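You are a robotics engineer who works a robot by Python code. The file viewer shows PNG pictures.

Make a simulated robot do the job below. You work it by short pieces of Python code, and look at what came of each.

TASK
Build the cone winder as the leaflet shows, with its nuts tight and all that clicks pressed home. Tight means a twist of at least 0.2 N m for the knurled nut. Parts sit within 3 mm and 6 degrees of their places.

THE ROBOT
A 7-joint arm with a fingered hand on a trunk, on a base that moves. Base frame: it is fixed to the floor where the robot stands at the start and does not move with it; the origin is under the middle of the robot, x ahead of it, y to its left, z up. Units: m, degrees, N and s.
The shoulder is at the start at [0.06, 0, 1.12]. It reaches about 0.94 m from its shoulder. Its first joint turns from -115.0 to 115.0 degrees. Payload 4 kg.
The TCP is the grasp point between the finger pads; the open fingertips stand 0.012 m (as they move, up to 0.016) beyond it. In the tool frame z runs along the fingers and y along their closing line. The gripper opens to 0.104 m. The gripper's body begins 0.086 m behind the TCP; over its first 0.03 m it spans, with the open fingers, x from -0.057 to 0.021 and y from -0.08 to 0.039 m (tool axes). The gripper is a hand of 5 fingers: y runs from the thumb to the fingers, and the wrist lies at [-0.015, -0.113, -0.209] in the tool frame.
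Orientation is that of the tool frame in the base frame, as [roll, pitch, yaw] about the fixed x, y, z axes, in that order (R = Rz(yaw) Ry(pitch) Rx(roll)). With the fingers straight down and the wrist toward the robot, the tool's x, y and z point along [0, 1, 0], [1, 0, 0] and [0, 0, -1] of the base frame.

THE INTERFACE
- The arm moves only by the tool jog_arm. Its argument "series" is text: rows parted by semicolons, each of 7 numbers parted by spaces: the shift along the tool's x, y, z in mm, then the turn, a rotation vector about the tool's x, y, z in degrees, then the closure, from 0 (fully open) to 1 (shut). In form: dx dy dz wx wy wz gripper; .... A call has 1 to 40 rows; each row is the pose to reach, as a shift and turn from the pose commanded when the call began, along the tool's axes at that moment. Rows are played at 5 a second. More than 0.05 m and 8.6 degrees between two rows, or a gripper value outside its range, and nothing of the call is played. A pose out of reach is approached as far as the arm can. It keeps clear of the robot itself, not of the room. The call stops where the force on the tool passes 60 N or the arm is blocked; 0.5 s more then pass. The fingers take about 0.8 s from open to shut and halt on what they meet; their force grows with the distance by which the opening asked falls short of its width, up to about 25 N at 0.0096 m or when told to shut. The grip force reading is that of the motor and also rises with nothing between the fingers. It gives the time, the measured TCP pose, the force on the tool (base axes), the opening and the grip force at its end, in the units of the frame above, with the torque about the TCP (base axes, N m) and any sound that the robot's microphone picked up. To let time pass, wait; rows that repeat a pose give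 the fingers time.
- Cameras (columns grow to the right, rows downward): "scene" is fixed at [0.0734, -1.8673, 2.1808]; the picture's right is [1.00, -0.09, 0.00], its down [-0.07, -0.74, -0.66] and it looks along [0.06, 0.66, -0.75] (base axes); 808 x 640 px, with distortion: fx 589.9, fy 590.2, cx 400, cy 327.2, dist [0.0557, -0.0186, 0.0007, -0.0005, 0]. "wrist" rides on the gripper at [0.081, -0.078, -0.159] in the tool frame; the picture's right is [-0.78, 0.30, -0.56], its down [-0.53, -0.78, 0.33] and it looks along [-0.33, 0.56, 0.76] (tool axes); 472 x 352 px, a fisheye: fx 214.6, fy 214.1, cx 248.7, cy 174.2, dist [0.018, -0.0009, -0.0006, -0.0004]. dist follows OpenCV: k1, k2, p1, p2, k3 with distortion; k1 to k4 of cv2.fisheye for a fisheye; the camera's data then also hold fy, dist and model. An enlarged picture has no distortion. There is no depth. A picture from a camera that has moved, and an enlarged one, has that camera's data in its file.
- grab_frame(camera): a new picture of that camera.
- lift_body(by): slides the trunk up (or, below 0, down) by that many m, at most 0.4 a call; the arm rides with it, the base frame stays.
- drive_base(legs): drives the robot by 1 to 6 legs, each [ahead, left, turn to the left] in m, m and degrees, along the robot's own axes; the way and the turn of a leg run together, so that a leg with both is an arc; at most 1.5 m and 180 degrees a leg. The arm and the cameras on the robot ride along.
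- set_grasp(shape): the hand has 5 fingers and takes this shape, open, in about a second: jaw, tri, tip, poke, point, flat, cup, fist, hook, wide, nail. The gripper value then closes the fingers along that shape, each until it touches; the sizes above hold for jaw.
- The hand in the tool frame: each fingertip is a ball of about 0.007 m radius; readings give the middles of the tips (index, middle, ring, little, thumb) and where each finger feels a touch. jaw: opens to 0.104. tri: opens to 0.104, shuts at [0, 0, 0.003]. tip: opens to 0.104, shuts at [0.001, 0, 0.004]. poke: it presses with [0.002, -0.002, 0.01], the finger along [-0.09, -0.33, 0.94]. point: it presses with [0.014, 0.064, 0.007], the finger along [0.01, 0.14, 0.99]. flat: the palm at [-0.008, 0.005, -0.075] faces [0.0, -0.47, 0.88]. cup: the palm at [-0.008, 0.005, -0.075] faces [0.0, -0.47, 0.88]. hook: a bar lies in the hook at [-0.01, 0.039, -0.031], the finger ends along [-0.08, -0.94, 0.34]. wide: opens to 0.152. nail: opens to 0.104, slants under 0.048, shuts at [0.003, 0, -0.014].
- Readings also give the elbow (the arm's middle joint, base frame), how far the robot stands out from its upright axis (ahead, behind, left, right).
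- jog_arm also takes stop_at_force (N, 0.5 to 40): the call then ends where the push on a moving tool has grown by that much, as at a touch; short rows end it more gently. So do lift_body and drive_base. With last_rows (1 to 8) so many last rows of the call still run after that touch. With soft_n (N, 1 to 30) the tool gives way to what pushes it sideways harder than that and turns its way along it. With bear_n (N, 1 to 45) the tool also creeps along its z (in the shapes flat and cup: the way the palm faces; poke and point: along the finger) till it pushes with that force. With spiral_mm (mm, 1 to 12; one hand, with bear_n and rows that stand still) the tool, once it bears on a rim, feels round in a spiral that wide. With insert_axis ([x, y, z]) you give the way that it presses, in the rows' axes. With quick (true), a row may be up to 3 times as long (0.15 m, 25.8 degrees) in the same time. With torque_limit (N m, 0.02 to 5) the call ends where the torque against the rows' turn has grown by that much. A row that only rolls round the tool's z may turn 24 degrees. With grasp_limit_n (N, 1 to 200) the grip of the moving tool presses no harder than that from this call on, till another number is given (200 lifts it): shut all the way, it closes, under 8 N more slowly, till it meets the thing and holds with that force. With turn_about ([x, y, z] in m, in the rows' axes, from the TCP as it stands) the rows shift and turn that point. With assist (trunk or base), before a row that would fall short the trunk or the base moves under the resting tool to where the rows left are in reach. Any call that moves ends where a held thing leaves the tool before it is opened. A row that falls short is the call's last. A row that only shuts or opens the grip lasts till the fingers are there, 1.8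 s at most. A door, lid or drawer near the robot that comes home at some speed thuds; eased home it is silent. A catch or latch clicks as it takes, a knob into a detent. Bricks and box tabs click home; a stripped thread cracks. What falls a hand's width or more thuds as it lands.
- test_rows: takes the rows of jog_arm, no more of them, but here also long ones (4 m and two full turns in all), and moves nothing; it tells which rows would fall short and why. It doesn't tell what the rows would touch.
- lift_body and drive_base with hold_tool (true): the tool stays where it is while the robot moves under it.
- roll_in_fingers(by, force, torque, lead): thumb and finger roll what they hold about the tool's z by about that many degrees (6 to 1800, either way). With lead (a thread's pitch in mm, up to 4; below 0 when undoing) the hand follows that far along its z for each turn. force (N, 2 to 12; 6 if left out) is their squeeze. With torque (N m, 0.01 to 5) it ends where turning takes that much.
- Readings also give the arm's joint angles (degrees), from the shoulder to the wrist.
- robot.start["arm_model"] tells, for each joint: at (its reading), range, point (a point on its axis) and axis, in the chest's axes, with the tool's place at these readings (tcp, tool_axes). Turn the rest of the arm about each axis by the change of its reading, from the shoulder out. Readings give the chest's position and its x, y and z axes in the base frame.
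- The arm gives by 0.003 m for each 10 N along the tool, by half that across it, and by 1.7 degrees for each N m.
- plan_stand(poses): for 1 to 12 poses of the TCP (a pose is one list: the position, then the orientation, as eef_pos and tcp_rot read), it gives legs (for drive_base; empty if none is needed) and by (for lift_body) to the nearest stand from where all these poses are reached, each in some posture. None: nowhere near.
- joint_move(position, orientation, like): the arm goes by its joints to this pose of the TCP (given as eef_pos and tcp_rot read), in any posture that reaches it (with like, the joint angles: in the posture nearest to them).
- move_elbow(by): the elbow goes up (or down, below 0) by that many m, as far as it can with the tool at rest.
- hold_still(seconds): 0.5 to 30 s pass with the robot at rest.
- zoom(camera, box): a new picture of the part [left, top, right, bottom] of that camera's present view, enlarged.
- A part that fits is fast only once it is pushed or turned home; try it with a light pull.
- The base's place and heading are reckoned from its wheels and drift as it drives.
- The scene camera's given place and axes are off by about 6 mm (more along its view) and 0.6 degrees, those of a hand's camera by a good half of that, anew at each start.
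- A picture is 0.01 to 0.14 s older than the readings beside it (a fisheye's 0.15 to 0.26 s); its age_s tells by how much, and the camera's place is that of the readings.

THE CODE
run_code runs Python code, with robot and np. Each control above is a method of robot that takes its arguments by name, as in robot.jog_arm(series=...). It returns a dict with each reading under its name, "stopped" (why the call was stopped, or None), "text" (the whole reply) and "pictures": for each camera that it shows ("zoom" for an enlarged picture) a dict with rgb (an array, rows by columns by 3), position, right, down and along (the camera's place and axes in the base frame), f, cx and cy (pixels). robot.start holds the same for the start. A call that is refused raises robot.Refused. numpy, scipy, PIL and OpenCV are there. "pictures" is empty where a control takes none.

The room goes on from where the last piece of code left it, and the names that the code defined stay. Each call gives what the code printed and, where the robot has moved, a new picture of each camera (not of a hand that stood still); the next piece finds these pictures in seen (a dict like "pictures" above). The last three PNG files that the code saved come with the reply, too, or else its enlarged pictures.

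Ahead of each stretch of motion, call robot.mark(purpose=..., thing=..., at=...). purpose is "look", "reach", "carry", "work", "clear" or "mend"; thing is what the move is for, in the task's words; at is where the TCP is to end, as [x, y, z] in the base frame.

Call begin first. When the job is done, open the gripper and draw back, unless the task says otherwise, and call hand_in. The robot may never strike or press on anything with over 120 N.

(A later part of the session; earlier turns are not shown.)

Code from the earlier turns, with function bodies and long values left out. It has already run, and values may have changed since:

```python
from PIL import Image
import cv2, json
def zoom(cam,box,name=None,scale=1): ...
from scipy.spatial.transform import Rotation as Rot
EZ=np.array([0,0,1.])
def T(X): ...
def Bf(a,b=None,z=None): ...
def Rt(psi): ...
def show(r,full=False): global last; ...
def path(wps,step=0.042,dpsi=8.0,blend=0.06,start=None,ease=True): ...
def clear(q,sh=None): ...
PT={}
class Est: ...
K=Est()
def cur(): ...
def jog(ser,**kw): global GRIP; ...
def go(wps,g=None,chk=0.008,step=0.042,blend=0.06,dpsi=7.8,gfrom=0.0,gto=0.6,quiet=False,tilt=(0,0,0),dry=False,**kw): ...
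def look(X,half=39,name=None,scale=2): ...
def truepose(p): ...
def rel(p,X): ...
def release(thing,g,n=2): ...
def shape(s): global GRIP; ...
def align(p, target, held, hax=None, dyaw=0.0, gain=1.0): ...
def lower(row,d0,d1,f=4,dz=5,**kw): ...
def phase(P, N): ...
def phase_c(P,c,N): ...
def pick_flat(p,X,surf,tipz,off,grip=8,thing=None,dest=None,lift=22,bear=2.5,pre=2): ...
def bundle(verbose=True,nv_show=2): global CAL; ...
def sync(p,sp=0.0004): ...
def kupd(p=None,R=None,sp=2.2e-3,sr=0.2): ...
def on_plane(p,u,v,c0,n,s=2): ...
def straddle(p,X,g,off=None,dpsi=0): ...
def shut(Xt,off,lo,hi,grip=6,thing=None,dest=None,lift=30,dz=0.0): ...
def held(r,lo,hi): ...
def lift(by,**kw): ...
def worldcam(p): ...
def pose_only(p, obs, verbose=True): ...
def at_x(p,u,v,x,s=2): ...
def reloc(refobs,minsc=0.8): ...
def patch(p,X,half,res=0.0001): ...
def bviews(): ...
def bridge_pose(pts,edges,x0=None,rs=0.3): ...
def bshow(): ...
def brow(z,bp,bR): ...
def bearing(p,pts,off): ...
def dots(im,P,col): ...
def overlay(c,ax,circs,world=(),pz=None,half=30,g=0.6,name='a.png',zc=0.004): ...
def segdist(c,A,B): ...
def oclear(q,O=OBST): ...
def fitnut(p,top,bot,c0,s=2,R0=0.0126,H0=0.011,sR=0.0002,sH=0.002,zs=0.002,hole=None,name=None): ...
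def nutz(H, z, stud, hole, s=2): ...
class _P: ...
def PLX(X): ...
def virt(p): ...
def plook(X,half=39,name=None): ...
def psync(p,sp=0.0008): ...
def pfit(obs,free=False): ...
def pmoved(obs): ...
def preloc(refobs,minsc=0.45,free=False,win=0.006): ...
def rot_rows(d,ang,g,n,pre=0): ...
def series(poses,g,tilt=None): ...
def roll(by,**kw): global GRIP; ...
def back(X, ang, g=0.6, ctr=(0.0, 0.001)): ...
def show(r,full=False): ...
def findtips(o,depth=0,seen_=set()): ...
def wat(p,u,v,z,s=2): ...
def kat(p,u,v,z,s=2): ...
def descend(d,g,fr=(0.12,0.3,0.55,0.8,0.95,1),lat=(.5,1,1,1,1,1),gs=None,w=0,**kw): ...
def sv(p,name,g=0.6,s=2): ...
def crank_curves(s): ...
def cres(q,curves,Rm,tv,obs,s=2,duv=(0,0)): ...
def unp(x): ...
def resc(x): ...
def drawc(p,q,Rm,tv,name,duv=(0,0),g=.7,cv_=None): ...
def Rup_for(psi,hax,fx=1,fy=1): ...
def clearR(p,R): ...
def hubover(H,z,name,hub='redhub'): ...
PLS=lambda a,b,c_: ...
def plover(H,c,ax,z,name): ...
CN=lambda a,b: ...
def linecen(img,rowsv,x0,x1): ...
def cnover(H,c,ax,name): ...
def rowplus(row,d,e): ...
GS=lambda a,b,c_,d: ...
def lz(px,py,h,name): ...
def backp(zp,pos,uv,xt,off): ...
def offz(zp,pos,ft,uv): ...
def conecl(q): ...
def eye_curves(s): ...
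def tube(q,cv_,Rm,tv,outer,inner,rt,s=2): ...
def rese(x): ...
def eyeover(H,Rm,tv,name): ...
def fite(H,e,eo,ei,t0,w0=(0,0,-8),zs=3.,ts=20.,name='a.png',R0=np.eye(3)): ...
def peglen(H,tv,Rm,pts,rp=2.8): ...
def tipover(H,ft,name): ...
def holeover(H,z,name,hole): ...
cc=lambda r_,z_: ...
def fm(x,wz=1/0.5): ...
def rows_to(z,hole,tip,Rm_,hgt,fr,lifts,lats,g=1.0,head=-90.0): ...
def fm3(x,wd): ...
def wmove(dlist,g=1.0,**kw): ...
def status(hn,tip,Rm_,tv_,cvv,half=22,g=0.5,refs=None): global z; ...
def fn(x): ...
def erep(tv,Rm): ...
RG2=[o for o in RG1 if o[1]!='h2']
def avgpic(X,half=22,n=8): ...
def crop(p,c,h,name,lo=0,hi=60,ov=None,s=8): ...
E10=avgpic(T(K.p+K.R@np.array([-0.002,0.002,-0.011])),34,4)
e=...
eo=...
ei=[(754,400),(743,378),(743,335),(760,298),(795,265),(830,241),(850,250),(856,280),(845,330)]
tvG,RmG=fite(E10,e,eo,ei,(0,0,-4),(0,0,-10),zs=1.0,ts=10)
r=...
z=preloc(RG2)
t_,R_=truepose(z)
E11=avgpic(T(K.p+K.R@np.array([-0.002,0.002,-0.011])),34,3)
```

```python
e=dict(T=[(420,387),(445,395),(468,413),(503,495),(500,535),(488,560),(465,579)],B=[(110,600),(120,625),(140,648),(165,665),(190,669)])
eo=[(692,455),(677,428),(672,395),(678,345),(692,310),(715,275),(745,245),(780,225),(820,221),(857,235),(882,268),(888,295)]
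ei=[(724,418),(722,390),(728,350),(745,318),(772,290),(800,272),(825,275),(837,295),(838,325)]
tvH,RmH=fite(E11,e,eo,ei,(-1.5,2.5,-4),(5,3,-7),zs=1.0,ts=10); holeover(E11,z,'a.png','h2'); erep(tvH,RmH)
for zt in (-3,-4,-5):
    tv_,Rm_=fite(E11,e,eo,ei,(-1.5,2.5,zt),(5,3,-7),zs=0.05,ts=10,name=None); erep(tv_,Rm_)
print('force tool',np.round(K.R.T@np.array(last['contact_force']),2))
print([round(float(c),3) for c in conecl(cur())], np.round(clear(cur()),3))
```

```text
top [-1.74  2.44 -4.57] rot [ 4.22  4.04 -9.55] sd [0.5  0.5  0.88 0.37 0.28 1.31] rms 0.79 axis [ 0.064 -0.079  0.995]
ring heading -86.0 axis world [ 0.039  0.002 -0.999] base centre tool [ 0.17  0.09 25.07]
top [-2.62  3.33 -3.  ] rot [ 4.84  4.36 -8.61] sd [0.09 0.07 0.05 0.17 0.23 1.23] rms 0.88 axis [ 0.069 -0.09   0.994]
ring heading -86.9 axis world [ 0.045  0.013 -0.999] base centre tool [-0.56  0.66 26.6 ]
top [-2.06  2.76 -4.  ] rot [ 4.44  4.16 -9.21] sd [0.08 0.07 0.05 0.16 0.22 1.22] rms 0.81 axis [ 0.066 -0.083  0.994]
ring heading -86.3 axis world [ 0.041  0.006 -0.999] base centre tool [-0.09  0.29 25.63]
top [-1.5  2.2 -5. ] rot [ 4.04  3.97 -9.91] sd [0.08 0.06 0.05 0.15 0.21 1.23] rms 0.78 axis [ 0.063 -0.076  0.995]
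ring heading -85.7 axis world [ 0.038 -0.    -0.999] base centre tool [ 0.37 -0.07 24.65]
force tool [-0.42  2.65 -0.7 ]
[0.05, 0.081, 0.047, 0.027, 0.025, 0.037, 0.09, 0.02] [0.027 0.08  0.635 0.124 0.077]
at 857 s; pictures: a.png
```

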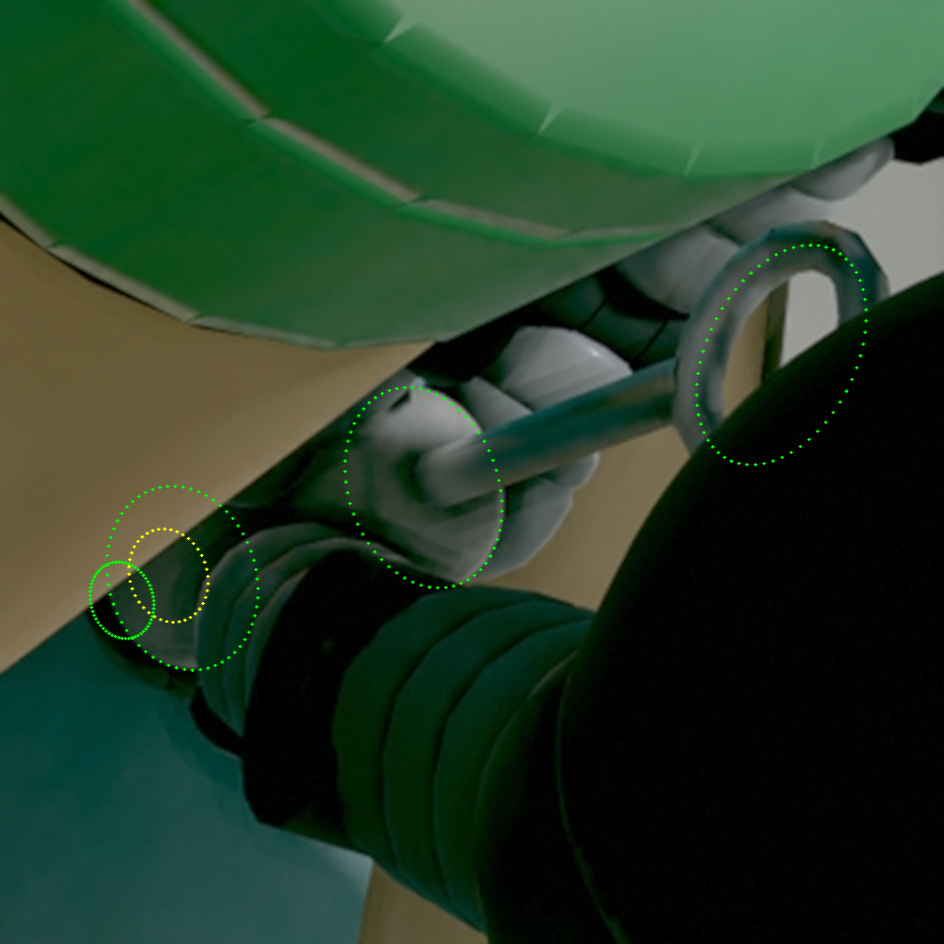

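```python
q=cur(); robot.mark(purpose='work',thing='second eyelet',at=Bf(q[0],q[1],q[2]-0.003).tolist())
dn=K.R.T@(-EZ); wz=dn*2.8
def rw(h,f): 
    d=dn*h+np.array([0.8,0.4,0])*f; w=(wz+np.array([-0.3,-2.1,0]))*f
    return ' '.join('%.2f'%x for x in np.r_[d,w])+' 1'
r=jog('; '.join(rw(h,f) for h,f in [(0.4,0.5),(1.0,1),(2.3,1),(3.6,1),(4.9,1),(6.2,1),(7.2,1)]),grasp_limit_n=9,stop_at_force=9)
print(r['fingertips'],r.get('touch'),r.get('heard'))
z=preloc(RG2); t_,R_=truepose(z); print('h2 in tool',np.round(rel(z,PT['h2'])*1000,2),'down',np.round(R_.T@(-EZ),4))
E12=avgpic(T(K.p+K.R@np.array([-0.002,0.002,-0.011])),34,3); sv(E12,'b.png',0.45,2)
```

```text
t 858.4 T [ 0.8836 -0.4737  0.8208] psi -99.1 zax [-0.078 -0.067] F [-3.6  0.2  8.6] M [-0.05  0.07  0.  ] op 0.003 gf 8.6 stop None
   EXTRA {'heard': 'snap'}
   est [  0.8839  -0.4735   0.8146 -98.9128] innov mm [-0.4 -0.3  7. ]
[[0.0085, 0.0039, 0.0043], [-0.0085, 0.0089, 0.0041], [-0.0253, -0.0042, -0.0665], [-0.037, -0.0048, -0.0698], [-0.0006, -0.009, 0.002]] [[0.0062, 0.0033, 0.0043], [-0.0051, 0.0059, 0.0094], None, None, [-0.0003, -0.0042, 0.0029]] snap
   lost cFR 0.41
   pose E mm [ 1.2 -1.  -2. ] deg [ 0.01 -0.04 -0.03] {'cBL': 0.08, 'ten_t': 0.1, 'sL_t': 0.06}
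h2 in tool [ 0.49 -0.24 24.02] down [ 0.0656 -0.0819  0.9945]
at 858 s; pictures: scene, wrist, b.png
```

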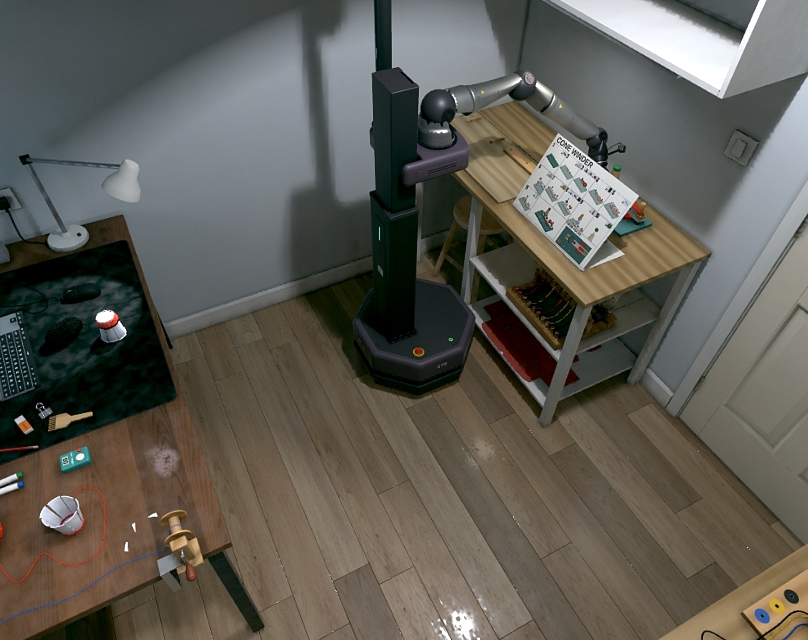

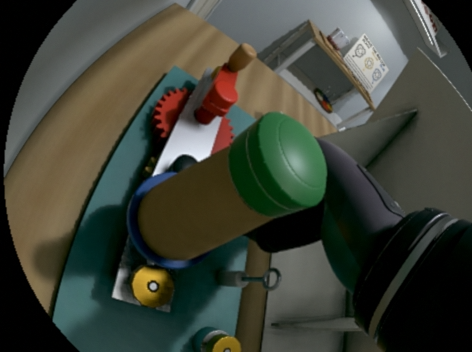

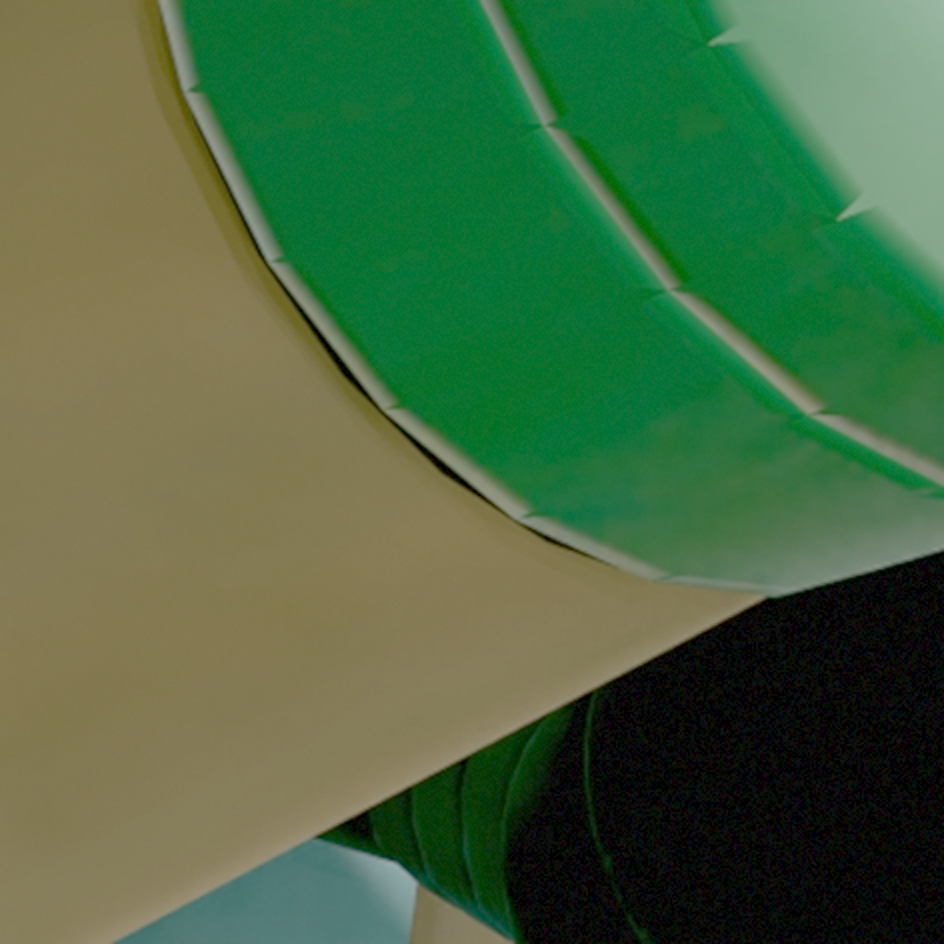

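```python
print('ring 1 in tool',np.round(rel(z,PT['h1']+np.array([0,0,0.0623]))*1000,1))
q=cur(); robot.mark(purpose='clear',thing='second eyelet',at=Bf(q[0],q[1],0.905).tolist())
v=K.R.T@EZ; wf=Rot.from_matrix(K.R.T@Rt(-92)).as_rotvec(degrees=True); lat=np.array([-0.8,1.2,0])
ser='; '.join(' '.join('%.2f'%x for x in np.r_[v*h+lat*l,wf*f])+' %.2f'%g for h,f,l,g in [(3.5,0,0,0.92),(6.5,0.05,0.5,0.80),(8,0.2,1,0.75),(14,0.45,1,0.74),(28,0.75,1,0.72),(48,1,1,0.72),(70,1,1,0.72),(85,1,1,0.72),(91,1,1,0.72)])
print(ser); print(robot.test_rows(series=ser)['text'][:80])
r=jog(ser); print(r['fingertips'],r.get('touch'),r.get('heard'))
z=preloc(RG2); t_,R_=truepose(z); print('h2 in tool',np.round(rel(z,PT['h2'])*1000,2),'down',np.round(R_.T@(-EZ),4))
F2=avgpic(np.array([0.882,-0.474,0.835]),30,3); sv(F2,'b.png',0.55,2)
F1=avgpic(np.array([0.882,-0.412,0.835]),30,3); sv(F1,'a.png',0.55,2)
```

```text
ring 1 in tool [-13.3 -56.4 -42.3]
-0.23 0.29 -3.48 0.00 0.00 -0.00 0.92; -0.83 1.13 -6.46 0.22 0.20 -0.37 0.80; -1.32 1.86 -7.96 0.89 0.81 -1.47 0.75; -1.72 2.35 -13.92 2.00 1.83 -3.31 0.74; -2.64 3.49 -27.85 3.34 3.04 -5.51 0.72; -3.95 5.13 -47.74 4.45 4.06 -7.35 0.72; -5.39 6.93 -69.61 4.45 4.06 -7.35 0.72; -6.37 8.16 -84.53 4.45 4.06 -7.35 0.72; -6.77 8.65 -90.50 4.45 4.06 -7.35 0.72
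every row is in reach
fingertips at the last pose, as now bent (base frame): [[1
t 860.6 T [ 0.882  -0.476   0.9075] psi -91.9 zax [0.005 0.005] F [0.6 0.5 0.4] M [-0.02 -0.03 -0.05] op 0.0269 gf 0.1 stop None
   est [  0.8827  -0.4752   0.909  -91.9851] innov mm [-0.8 -0.9 -1.8]
[[0.0082, 0.0214, 0.0037], [-0.0084, 0.0222, 0.004], [-0.0253, -0.0068, -0.0546], [-0.0356, -0.0081, -0.0614], [0.0002, -0.0225, 0.0029]] None None
   pose E mm [-0.1  0.1 -3.6] deg [-0.    0.01 -0.07] {'cBL': 0.12, 'ten_t': 0.18, 'cFR': 0.03, 'sL_t': 0.12}
h2 in tool [ -1.12  -0.71 109.57] down [-0.0066  0.0029  1.    ]
at 861 s; pictures: scene, wrist, b.png, a.png
```

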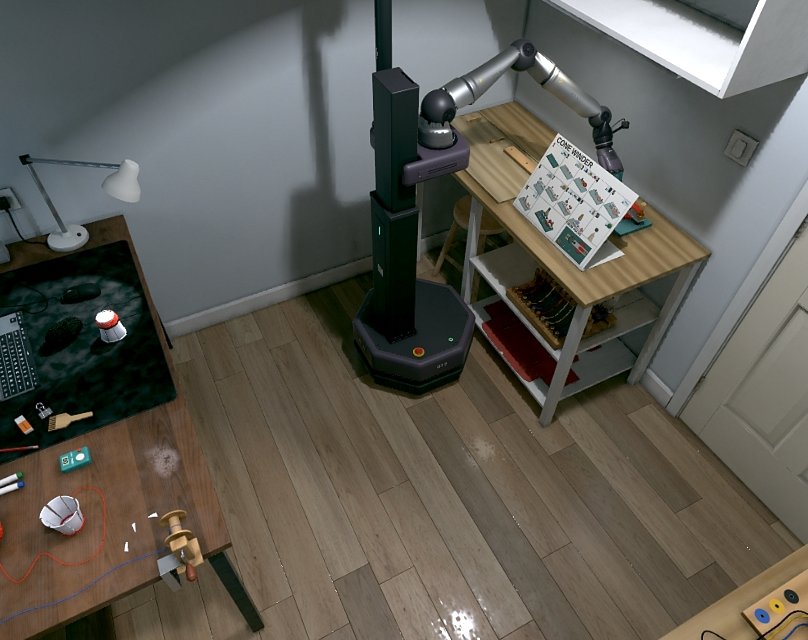

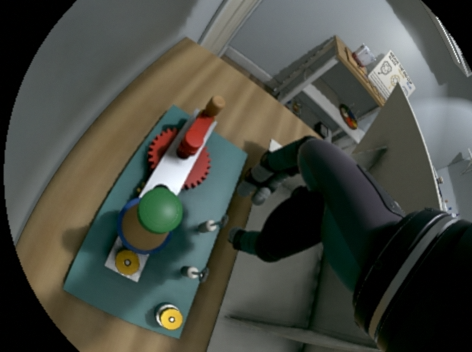

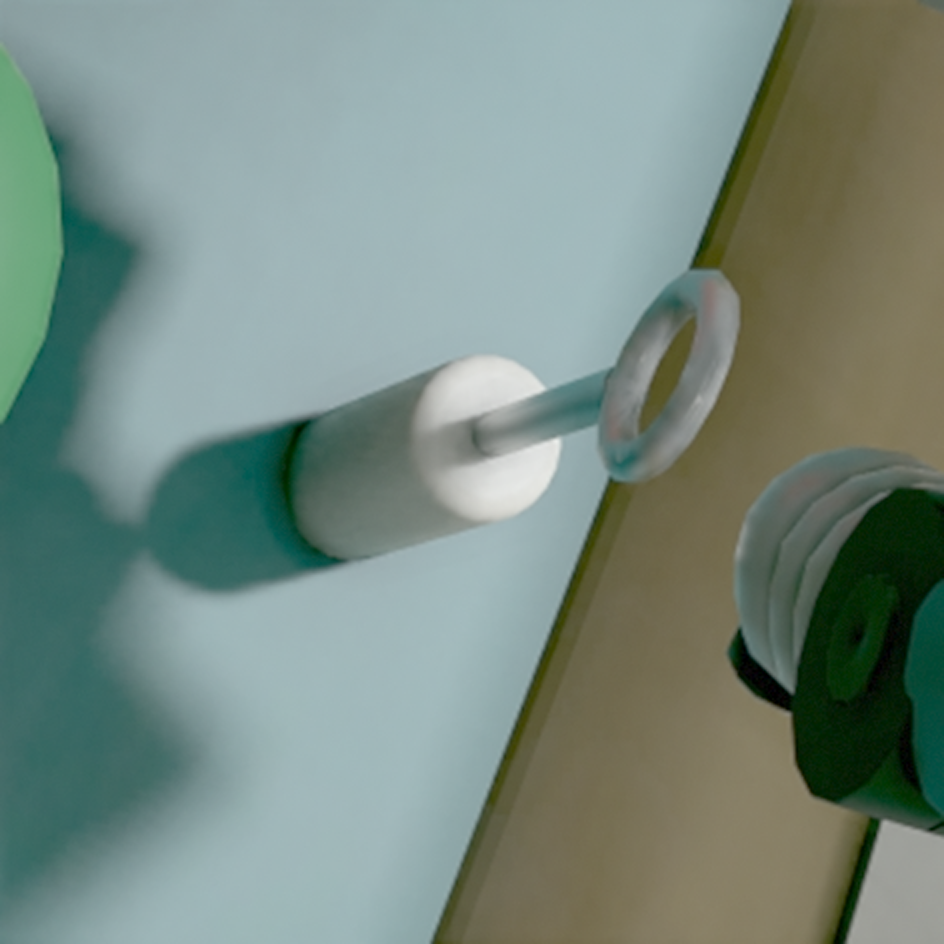

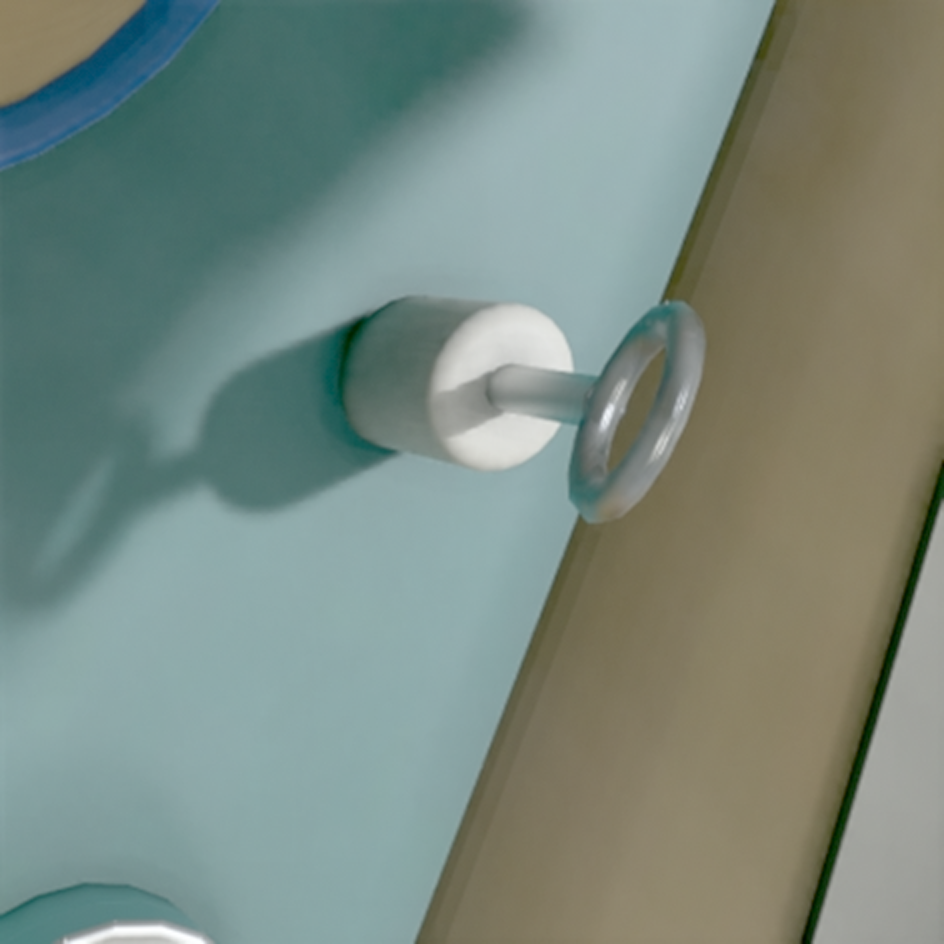

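```python
t_,R_=truepose(z); dn=R_.T@(-EZ)
for nm,Hh,e,eo,ei in (('h2',F2,dict(T=[(485,355),(515,362),(540,380),(560,440),(556,470),(540,500),(512,517),(485,522),(455,515),(430,490),(414,455),(413,420),(428,385),(452,363)],B=[(320,418),(300,440),(290,475),(293,510),(308,540),(330,557),(350,561)]),
   [(628,483),(608,472),(598,440),(602,400),(615,362),(638,322),(665,288),(692,269),(720,270),(738,295),(739,330),(728,372),(708,415),(682,453),(655,477)],[(640,432),(643,405),(655,372),(675,338),(694,316),(695,335),(685,368),(668,400),(652,422)]),
  ('h1',F1,dict(T=[(505,303),(535,309),(560,330),(573,360),(560,428),(540,453),(515,467),(490,470),(462,462),(440,440),(429,405),(433,370),(450,335),(475,312)],B=[(400,298),(372,315),(352,342),(343,380),(346,412),(362,438),(385,450)]),
   [(598,523),(580,514),(569,488),(573,450),(585,405),(605,366),(630,330),(658,305),(682,302),(700,318),(705,350),(698,395),(680,440),(655,482),(625,513)],[(609,470),(612,442),(624,410),(642,375),(663,350),(665,370),(655,402),(638,438),(620,462)])):
    h=rel(z,PT[nm]); top=(h-dn*0.0298)*1000; print(nm,'hole',np.round(h*1000,2))
    tv_,Rm_=fite(Hh,e,eo,ei,top,(0,0,0),zs=0.5,ts=10,name=None); erep(tv_,Rm_)
W1=look(np.array([0.94,-0.46,0.83]),125,None,2); sv(W1,'a.png',0.7,2)
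W2=look(np.array([0.955,-0.56,0.84]),45,None,2); sv(W2,'b.png',0.7,2)
```

```text
h2 hole [ -1.12  -0.71 109.57]
top [-0.92 -1.09 79.67] rot [-0.06 -0.62 -3.01] sd [0.17 0.16 0.48 0.14 0.12 0.62] rms 0.62 axis [-0.011  0.001  1.   ]
ring heading -88.4 axis world [-0.004  0.002 -1.   ] base centre tool [ -1.24  -1.05 109.46]
h1 hole [ -2.6  -62.83 109.8 ]
top [ -2.34 -62.99  79.79] rot [-0.21 -0.43  1.21] sd [0.19 0.07 0.52 0.15 0.12 0.71] rms 0.69 axis [-0.008  0.004  1.   ]
ring heading -92.6 axis world [-0.001 -0.001 -1.   ] base centre tool [ -2.57 -62.88 109.59]
at 861 s; pictures: a.png, b.png
```

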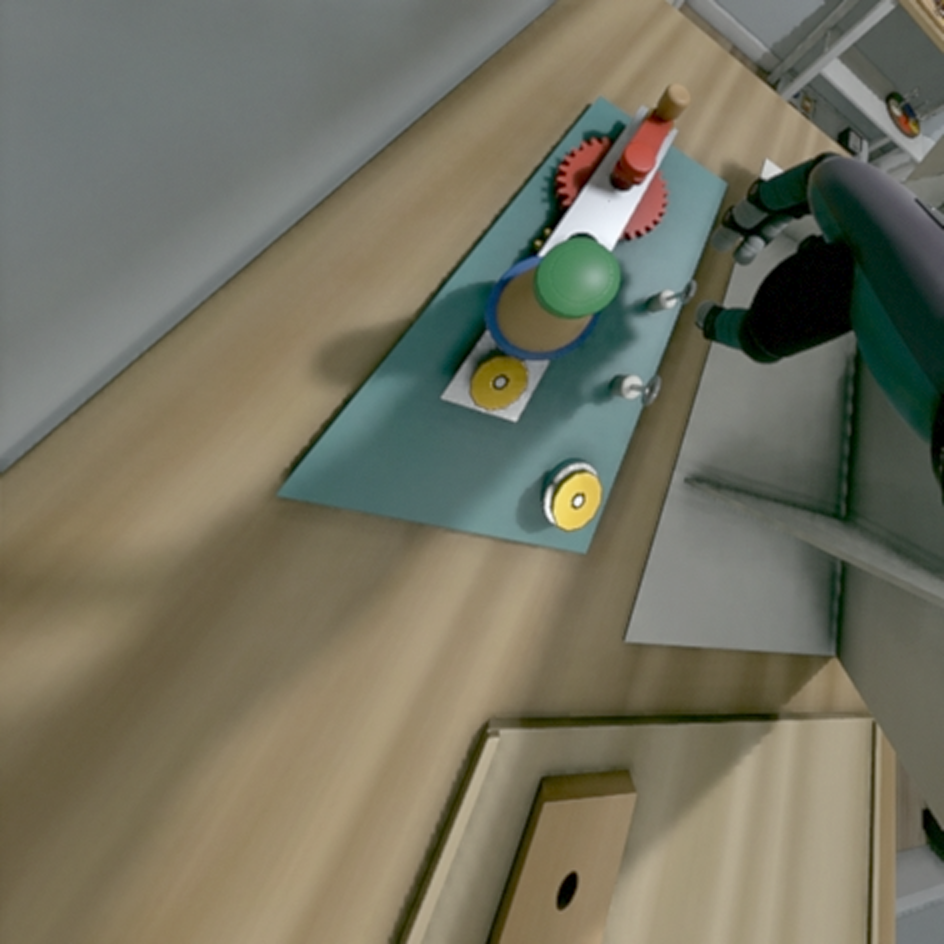

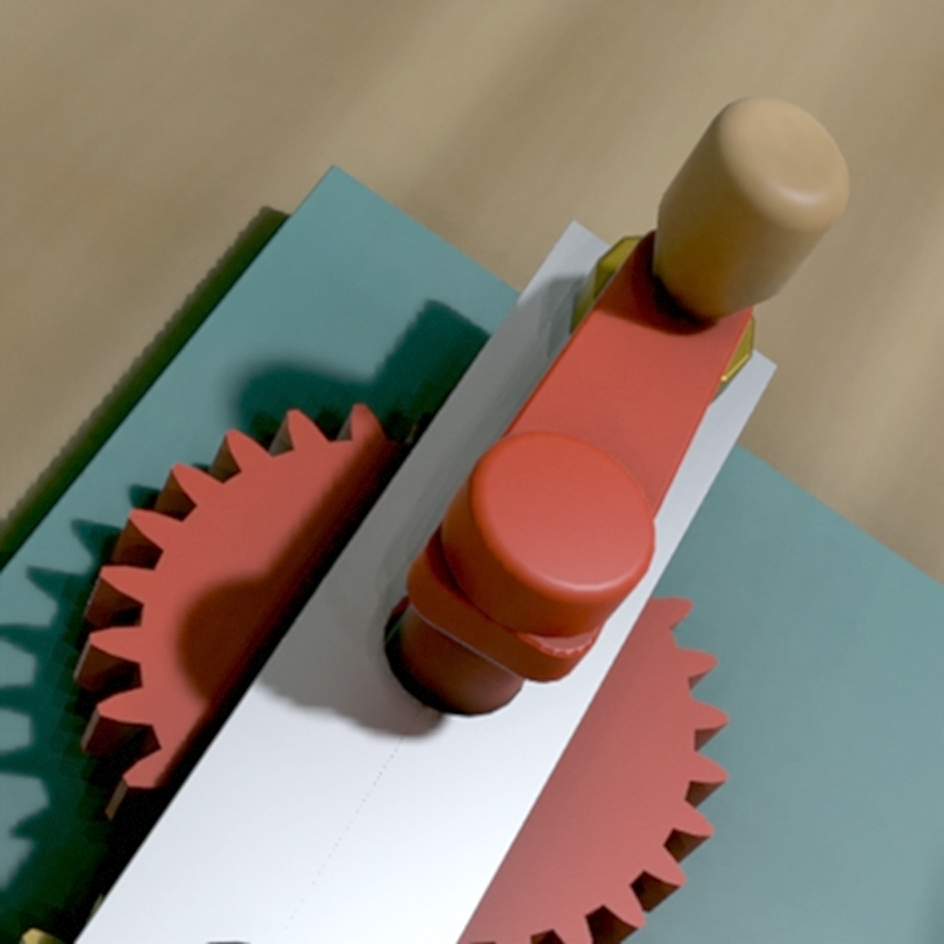

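```python
wp=[(0.882,-0.43,0.975,-92),(0.89,-0.27,1.0,-88),(0.84,-0.12,1.02,-80)]
go(wp,0.0,dry=True); P=path(wp,dpsi=7.8); print(np.round(P,3)); print([float(min(conecl(p))) for p in P])
robot.mark(purpose='clear',thing='cone winder',at=Bf(0.84,-0.12,1.02).tolist())
r=go(wp,0.0,gfrom=0.35,gto=0.95,grasp_limit_n=200)
print(r.get('heard'))
W3=look(np.array([0.93,-0.45,0.84]),48,None,2); sv(W3,'a.png',0.7,2)
W4=look(np.array([0.72,0.03,0.79]),150,None,2); sv(W4,'b.png',0.7,2)
```

```text
rows 12 min leaf/back/left/cup/reach [0.046 0.085 0.354 0.048 0.108] [ 2  4 11  6  0]
every row is in reach
fingertips at the last pose, as now bent (base frame): [[0.843, 0.183, 1.02], [0.828, 0.174, 1.02], [0.799, 0.19, 1.079], [0.79, 0.185, 1.086], [0.812, 0.217, 1.021]]
[[  0.883  -0.467   0.918 -91.935]
 [  0.882  -0.449   0.946 -91.952]
 [  0.883  -0.419   0.97  -91.574]
 [  0.884  -0.382   0.982 -90.792]
 [  0.886  -0.344   0.988 -89.844]
 [  0.887  -0.305   0.994 -88.819]
 [  0.884  -0.267   1.    -87.479]
 [  0.876  -0.23    1.005 -85.814]
 [  0.864  -0.193   1.01  -83.894]
 [  0.852  -0.157   1.015 -81.947]
 [  0.844  -0.131   1.019 -80.584]
 [  0.84   -0.12    1.02  -80.   ]]
[0.044, 0.043, 0.052, 0.07, 0.095, 0.125, 0.153, 0.185, 0.22, 0.255, 0.28, 0.291]
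rows 12 min leaf/back/left/cup/reach [0.046 0.085 0.354 0.048 0.108] [ 2  4 11  6  0]
t 864.1 T [ 0.8375 -0.1199  1.0268] psi -80.0 zax [-0.004  0.005] F [-0.2 -0.7  0.3] M [ 0.02  0.   -0.03] op 0.1018 gf 0.1 stop None
   est [  0.8394  -0.12     1.0216 -79.9991] innov mm [-2.5  0.1  6.8]
   q [-51.3, 59.8, -49.5, 78.4, 5.6, 60.2, 95.2] elbow [0.4925 0.0171 1.3927] ideal [ 0.549  -0.1163  1.445 ] armclear 0.293
None
at 864 s; pictures: scene, wrist, a.png, b.png
```

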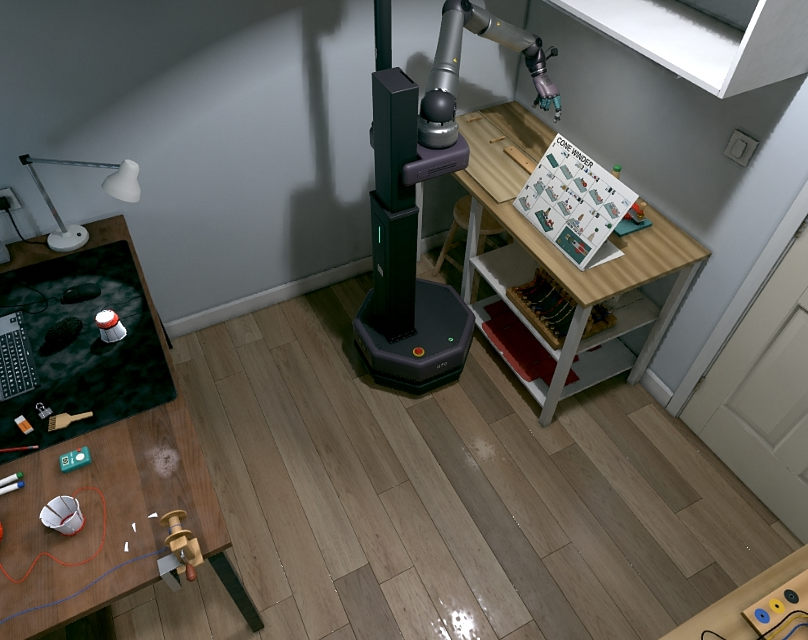

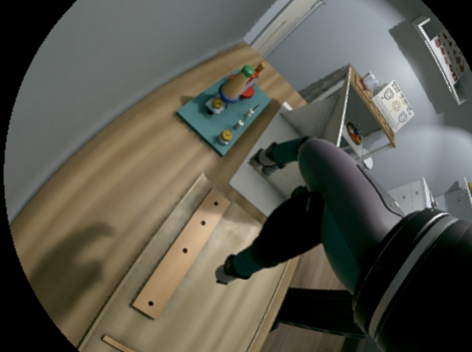

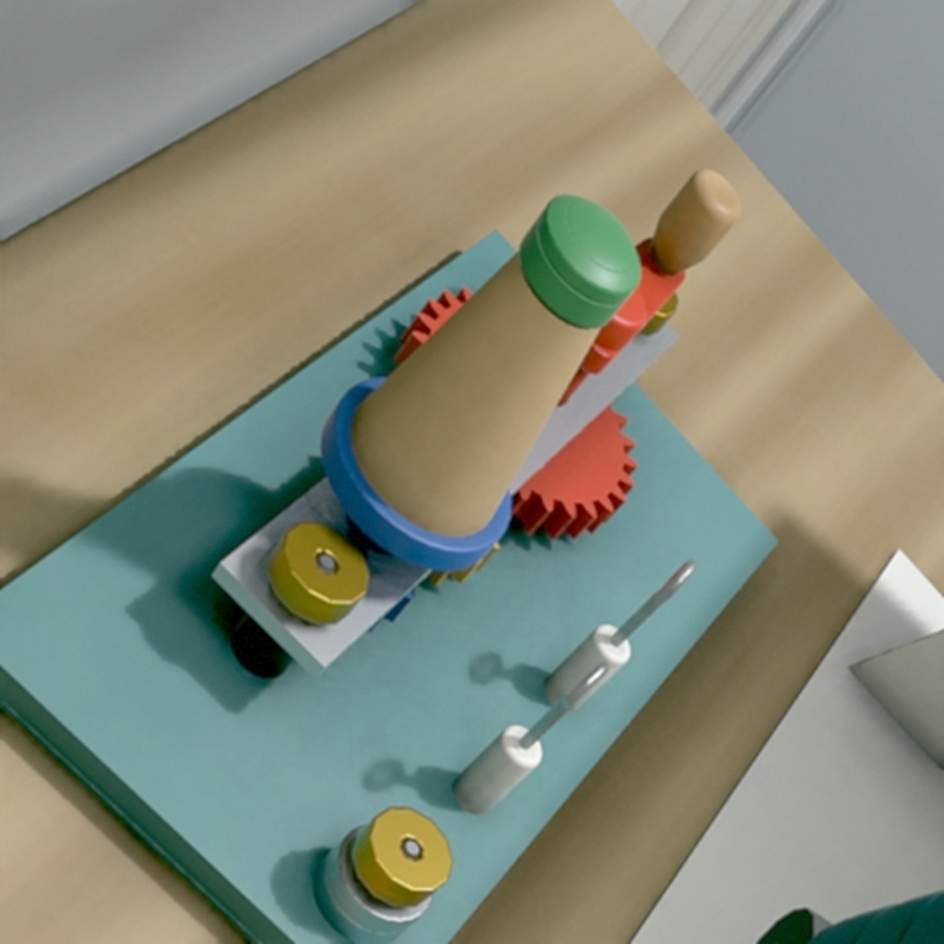

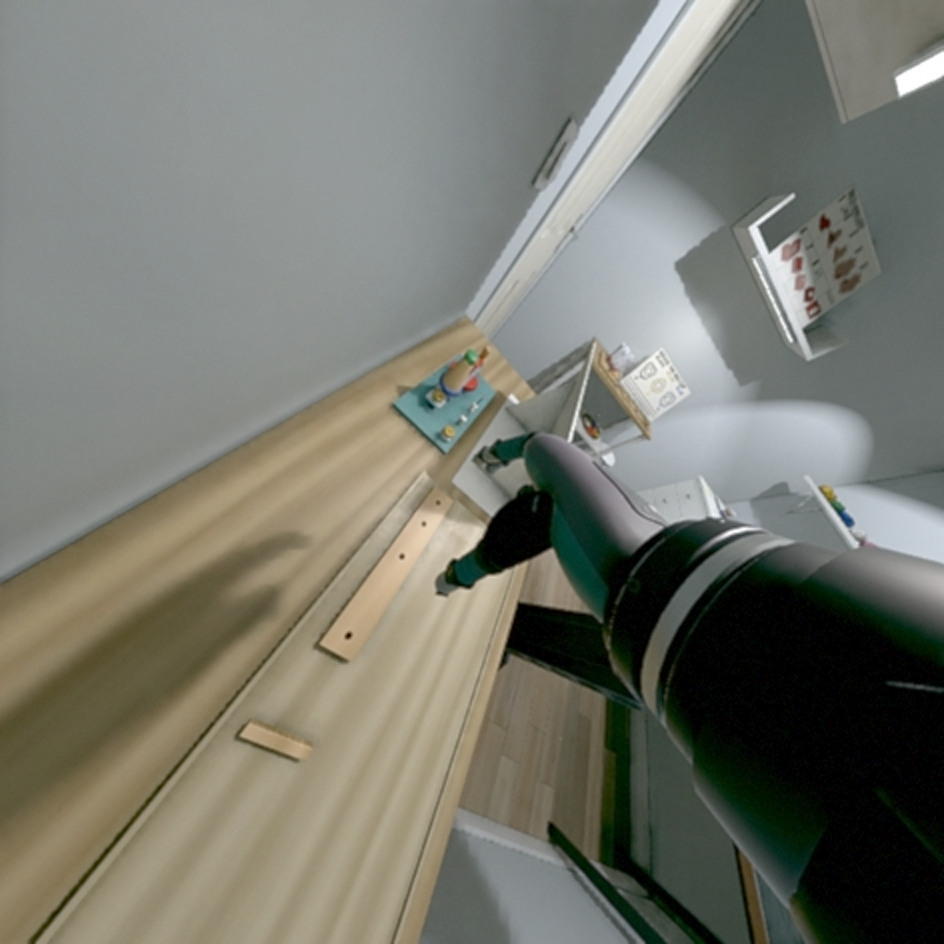

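```python
now=robot.grab_frame(camera='scene')['pictures']['scene']['rgb']; st=robot.start['pictures']['scene']['rgb']
box=(420,80,740,440)
im=np.hstack([st[box[1]:box[3],box[0]:box[2]],now[box[1]:box[3],box[0]:box[2]]]); Image.fromarray(cv2.resize(im,None,fx=2.2,fy=2.2,interpolation=cv2.INTER_CUBIC)).save('a.png')
zz=zoom('scene',[445,95,580,215],'b.png',1.2)
```

```text
at 864 s; pictures: a.png, b.png
```

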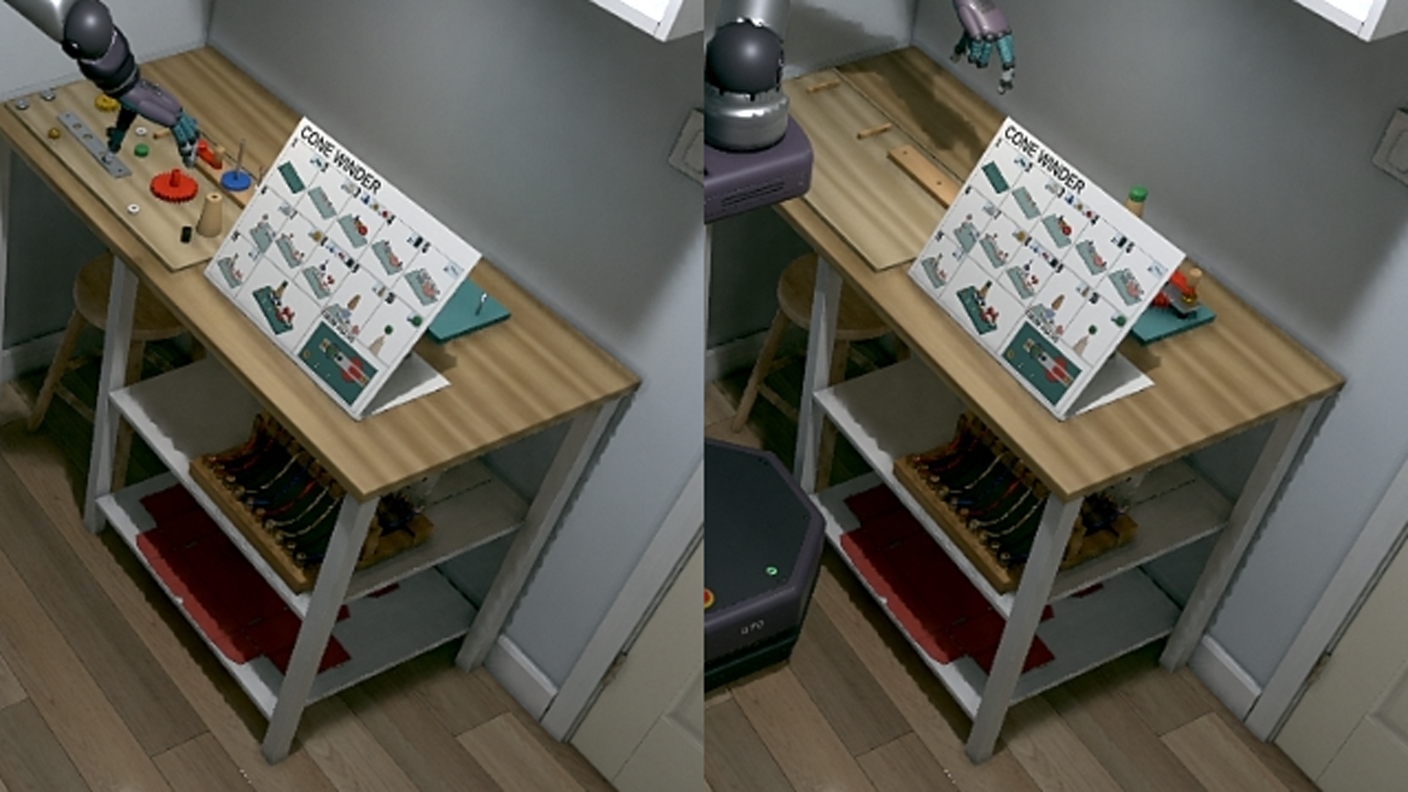

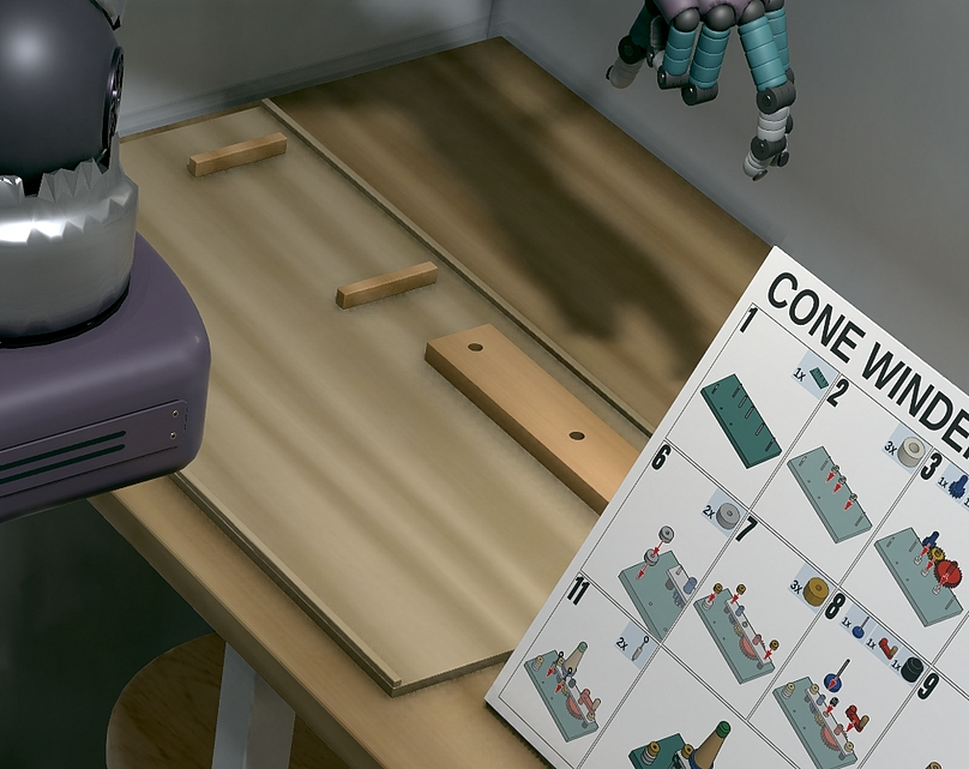

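Request:
hand_in()

```text
Handed in.
```

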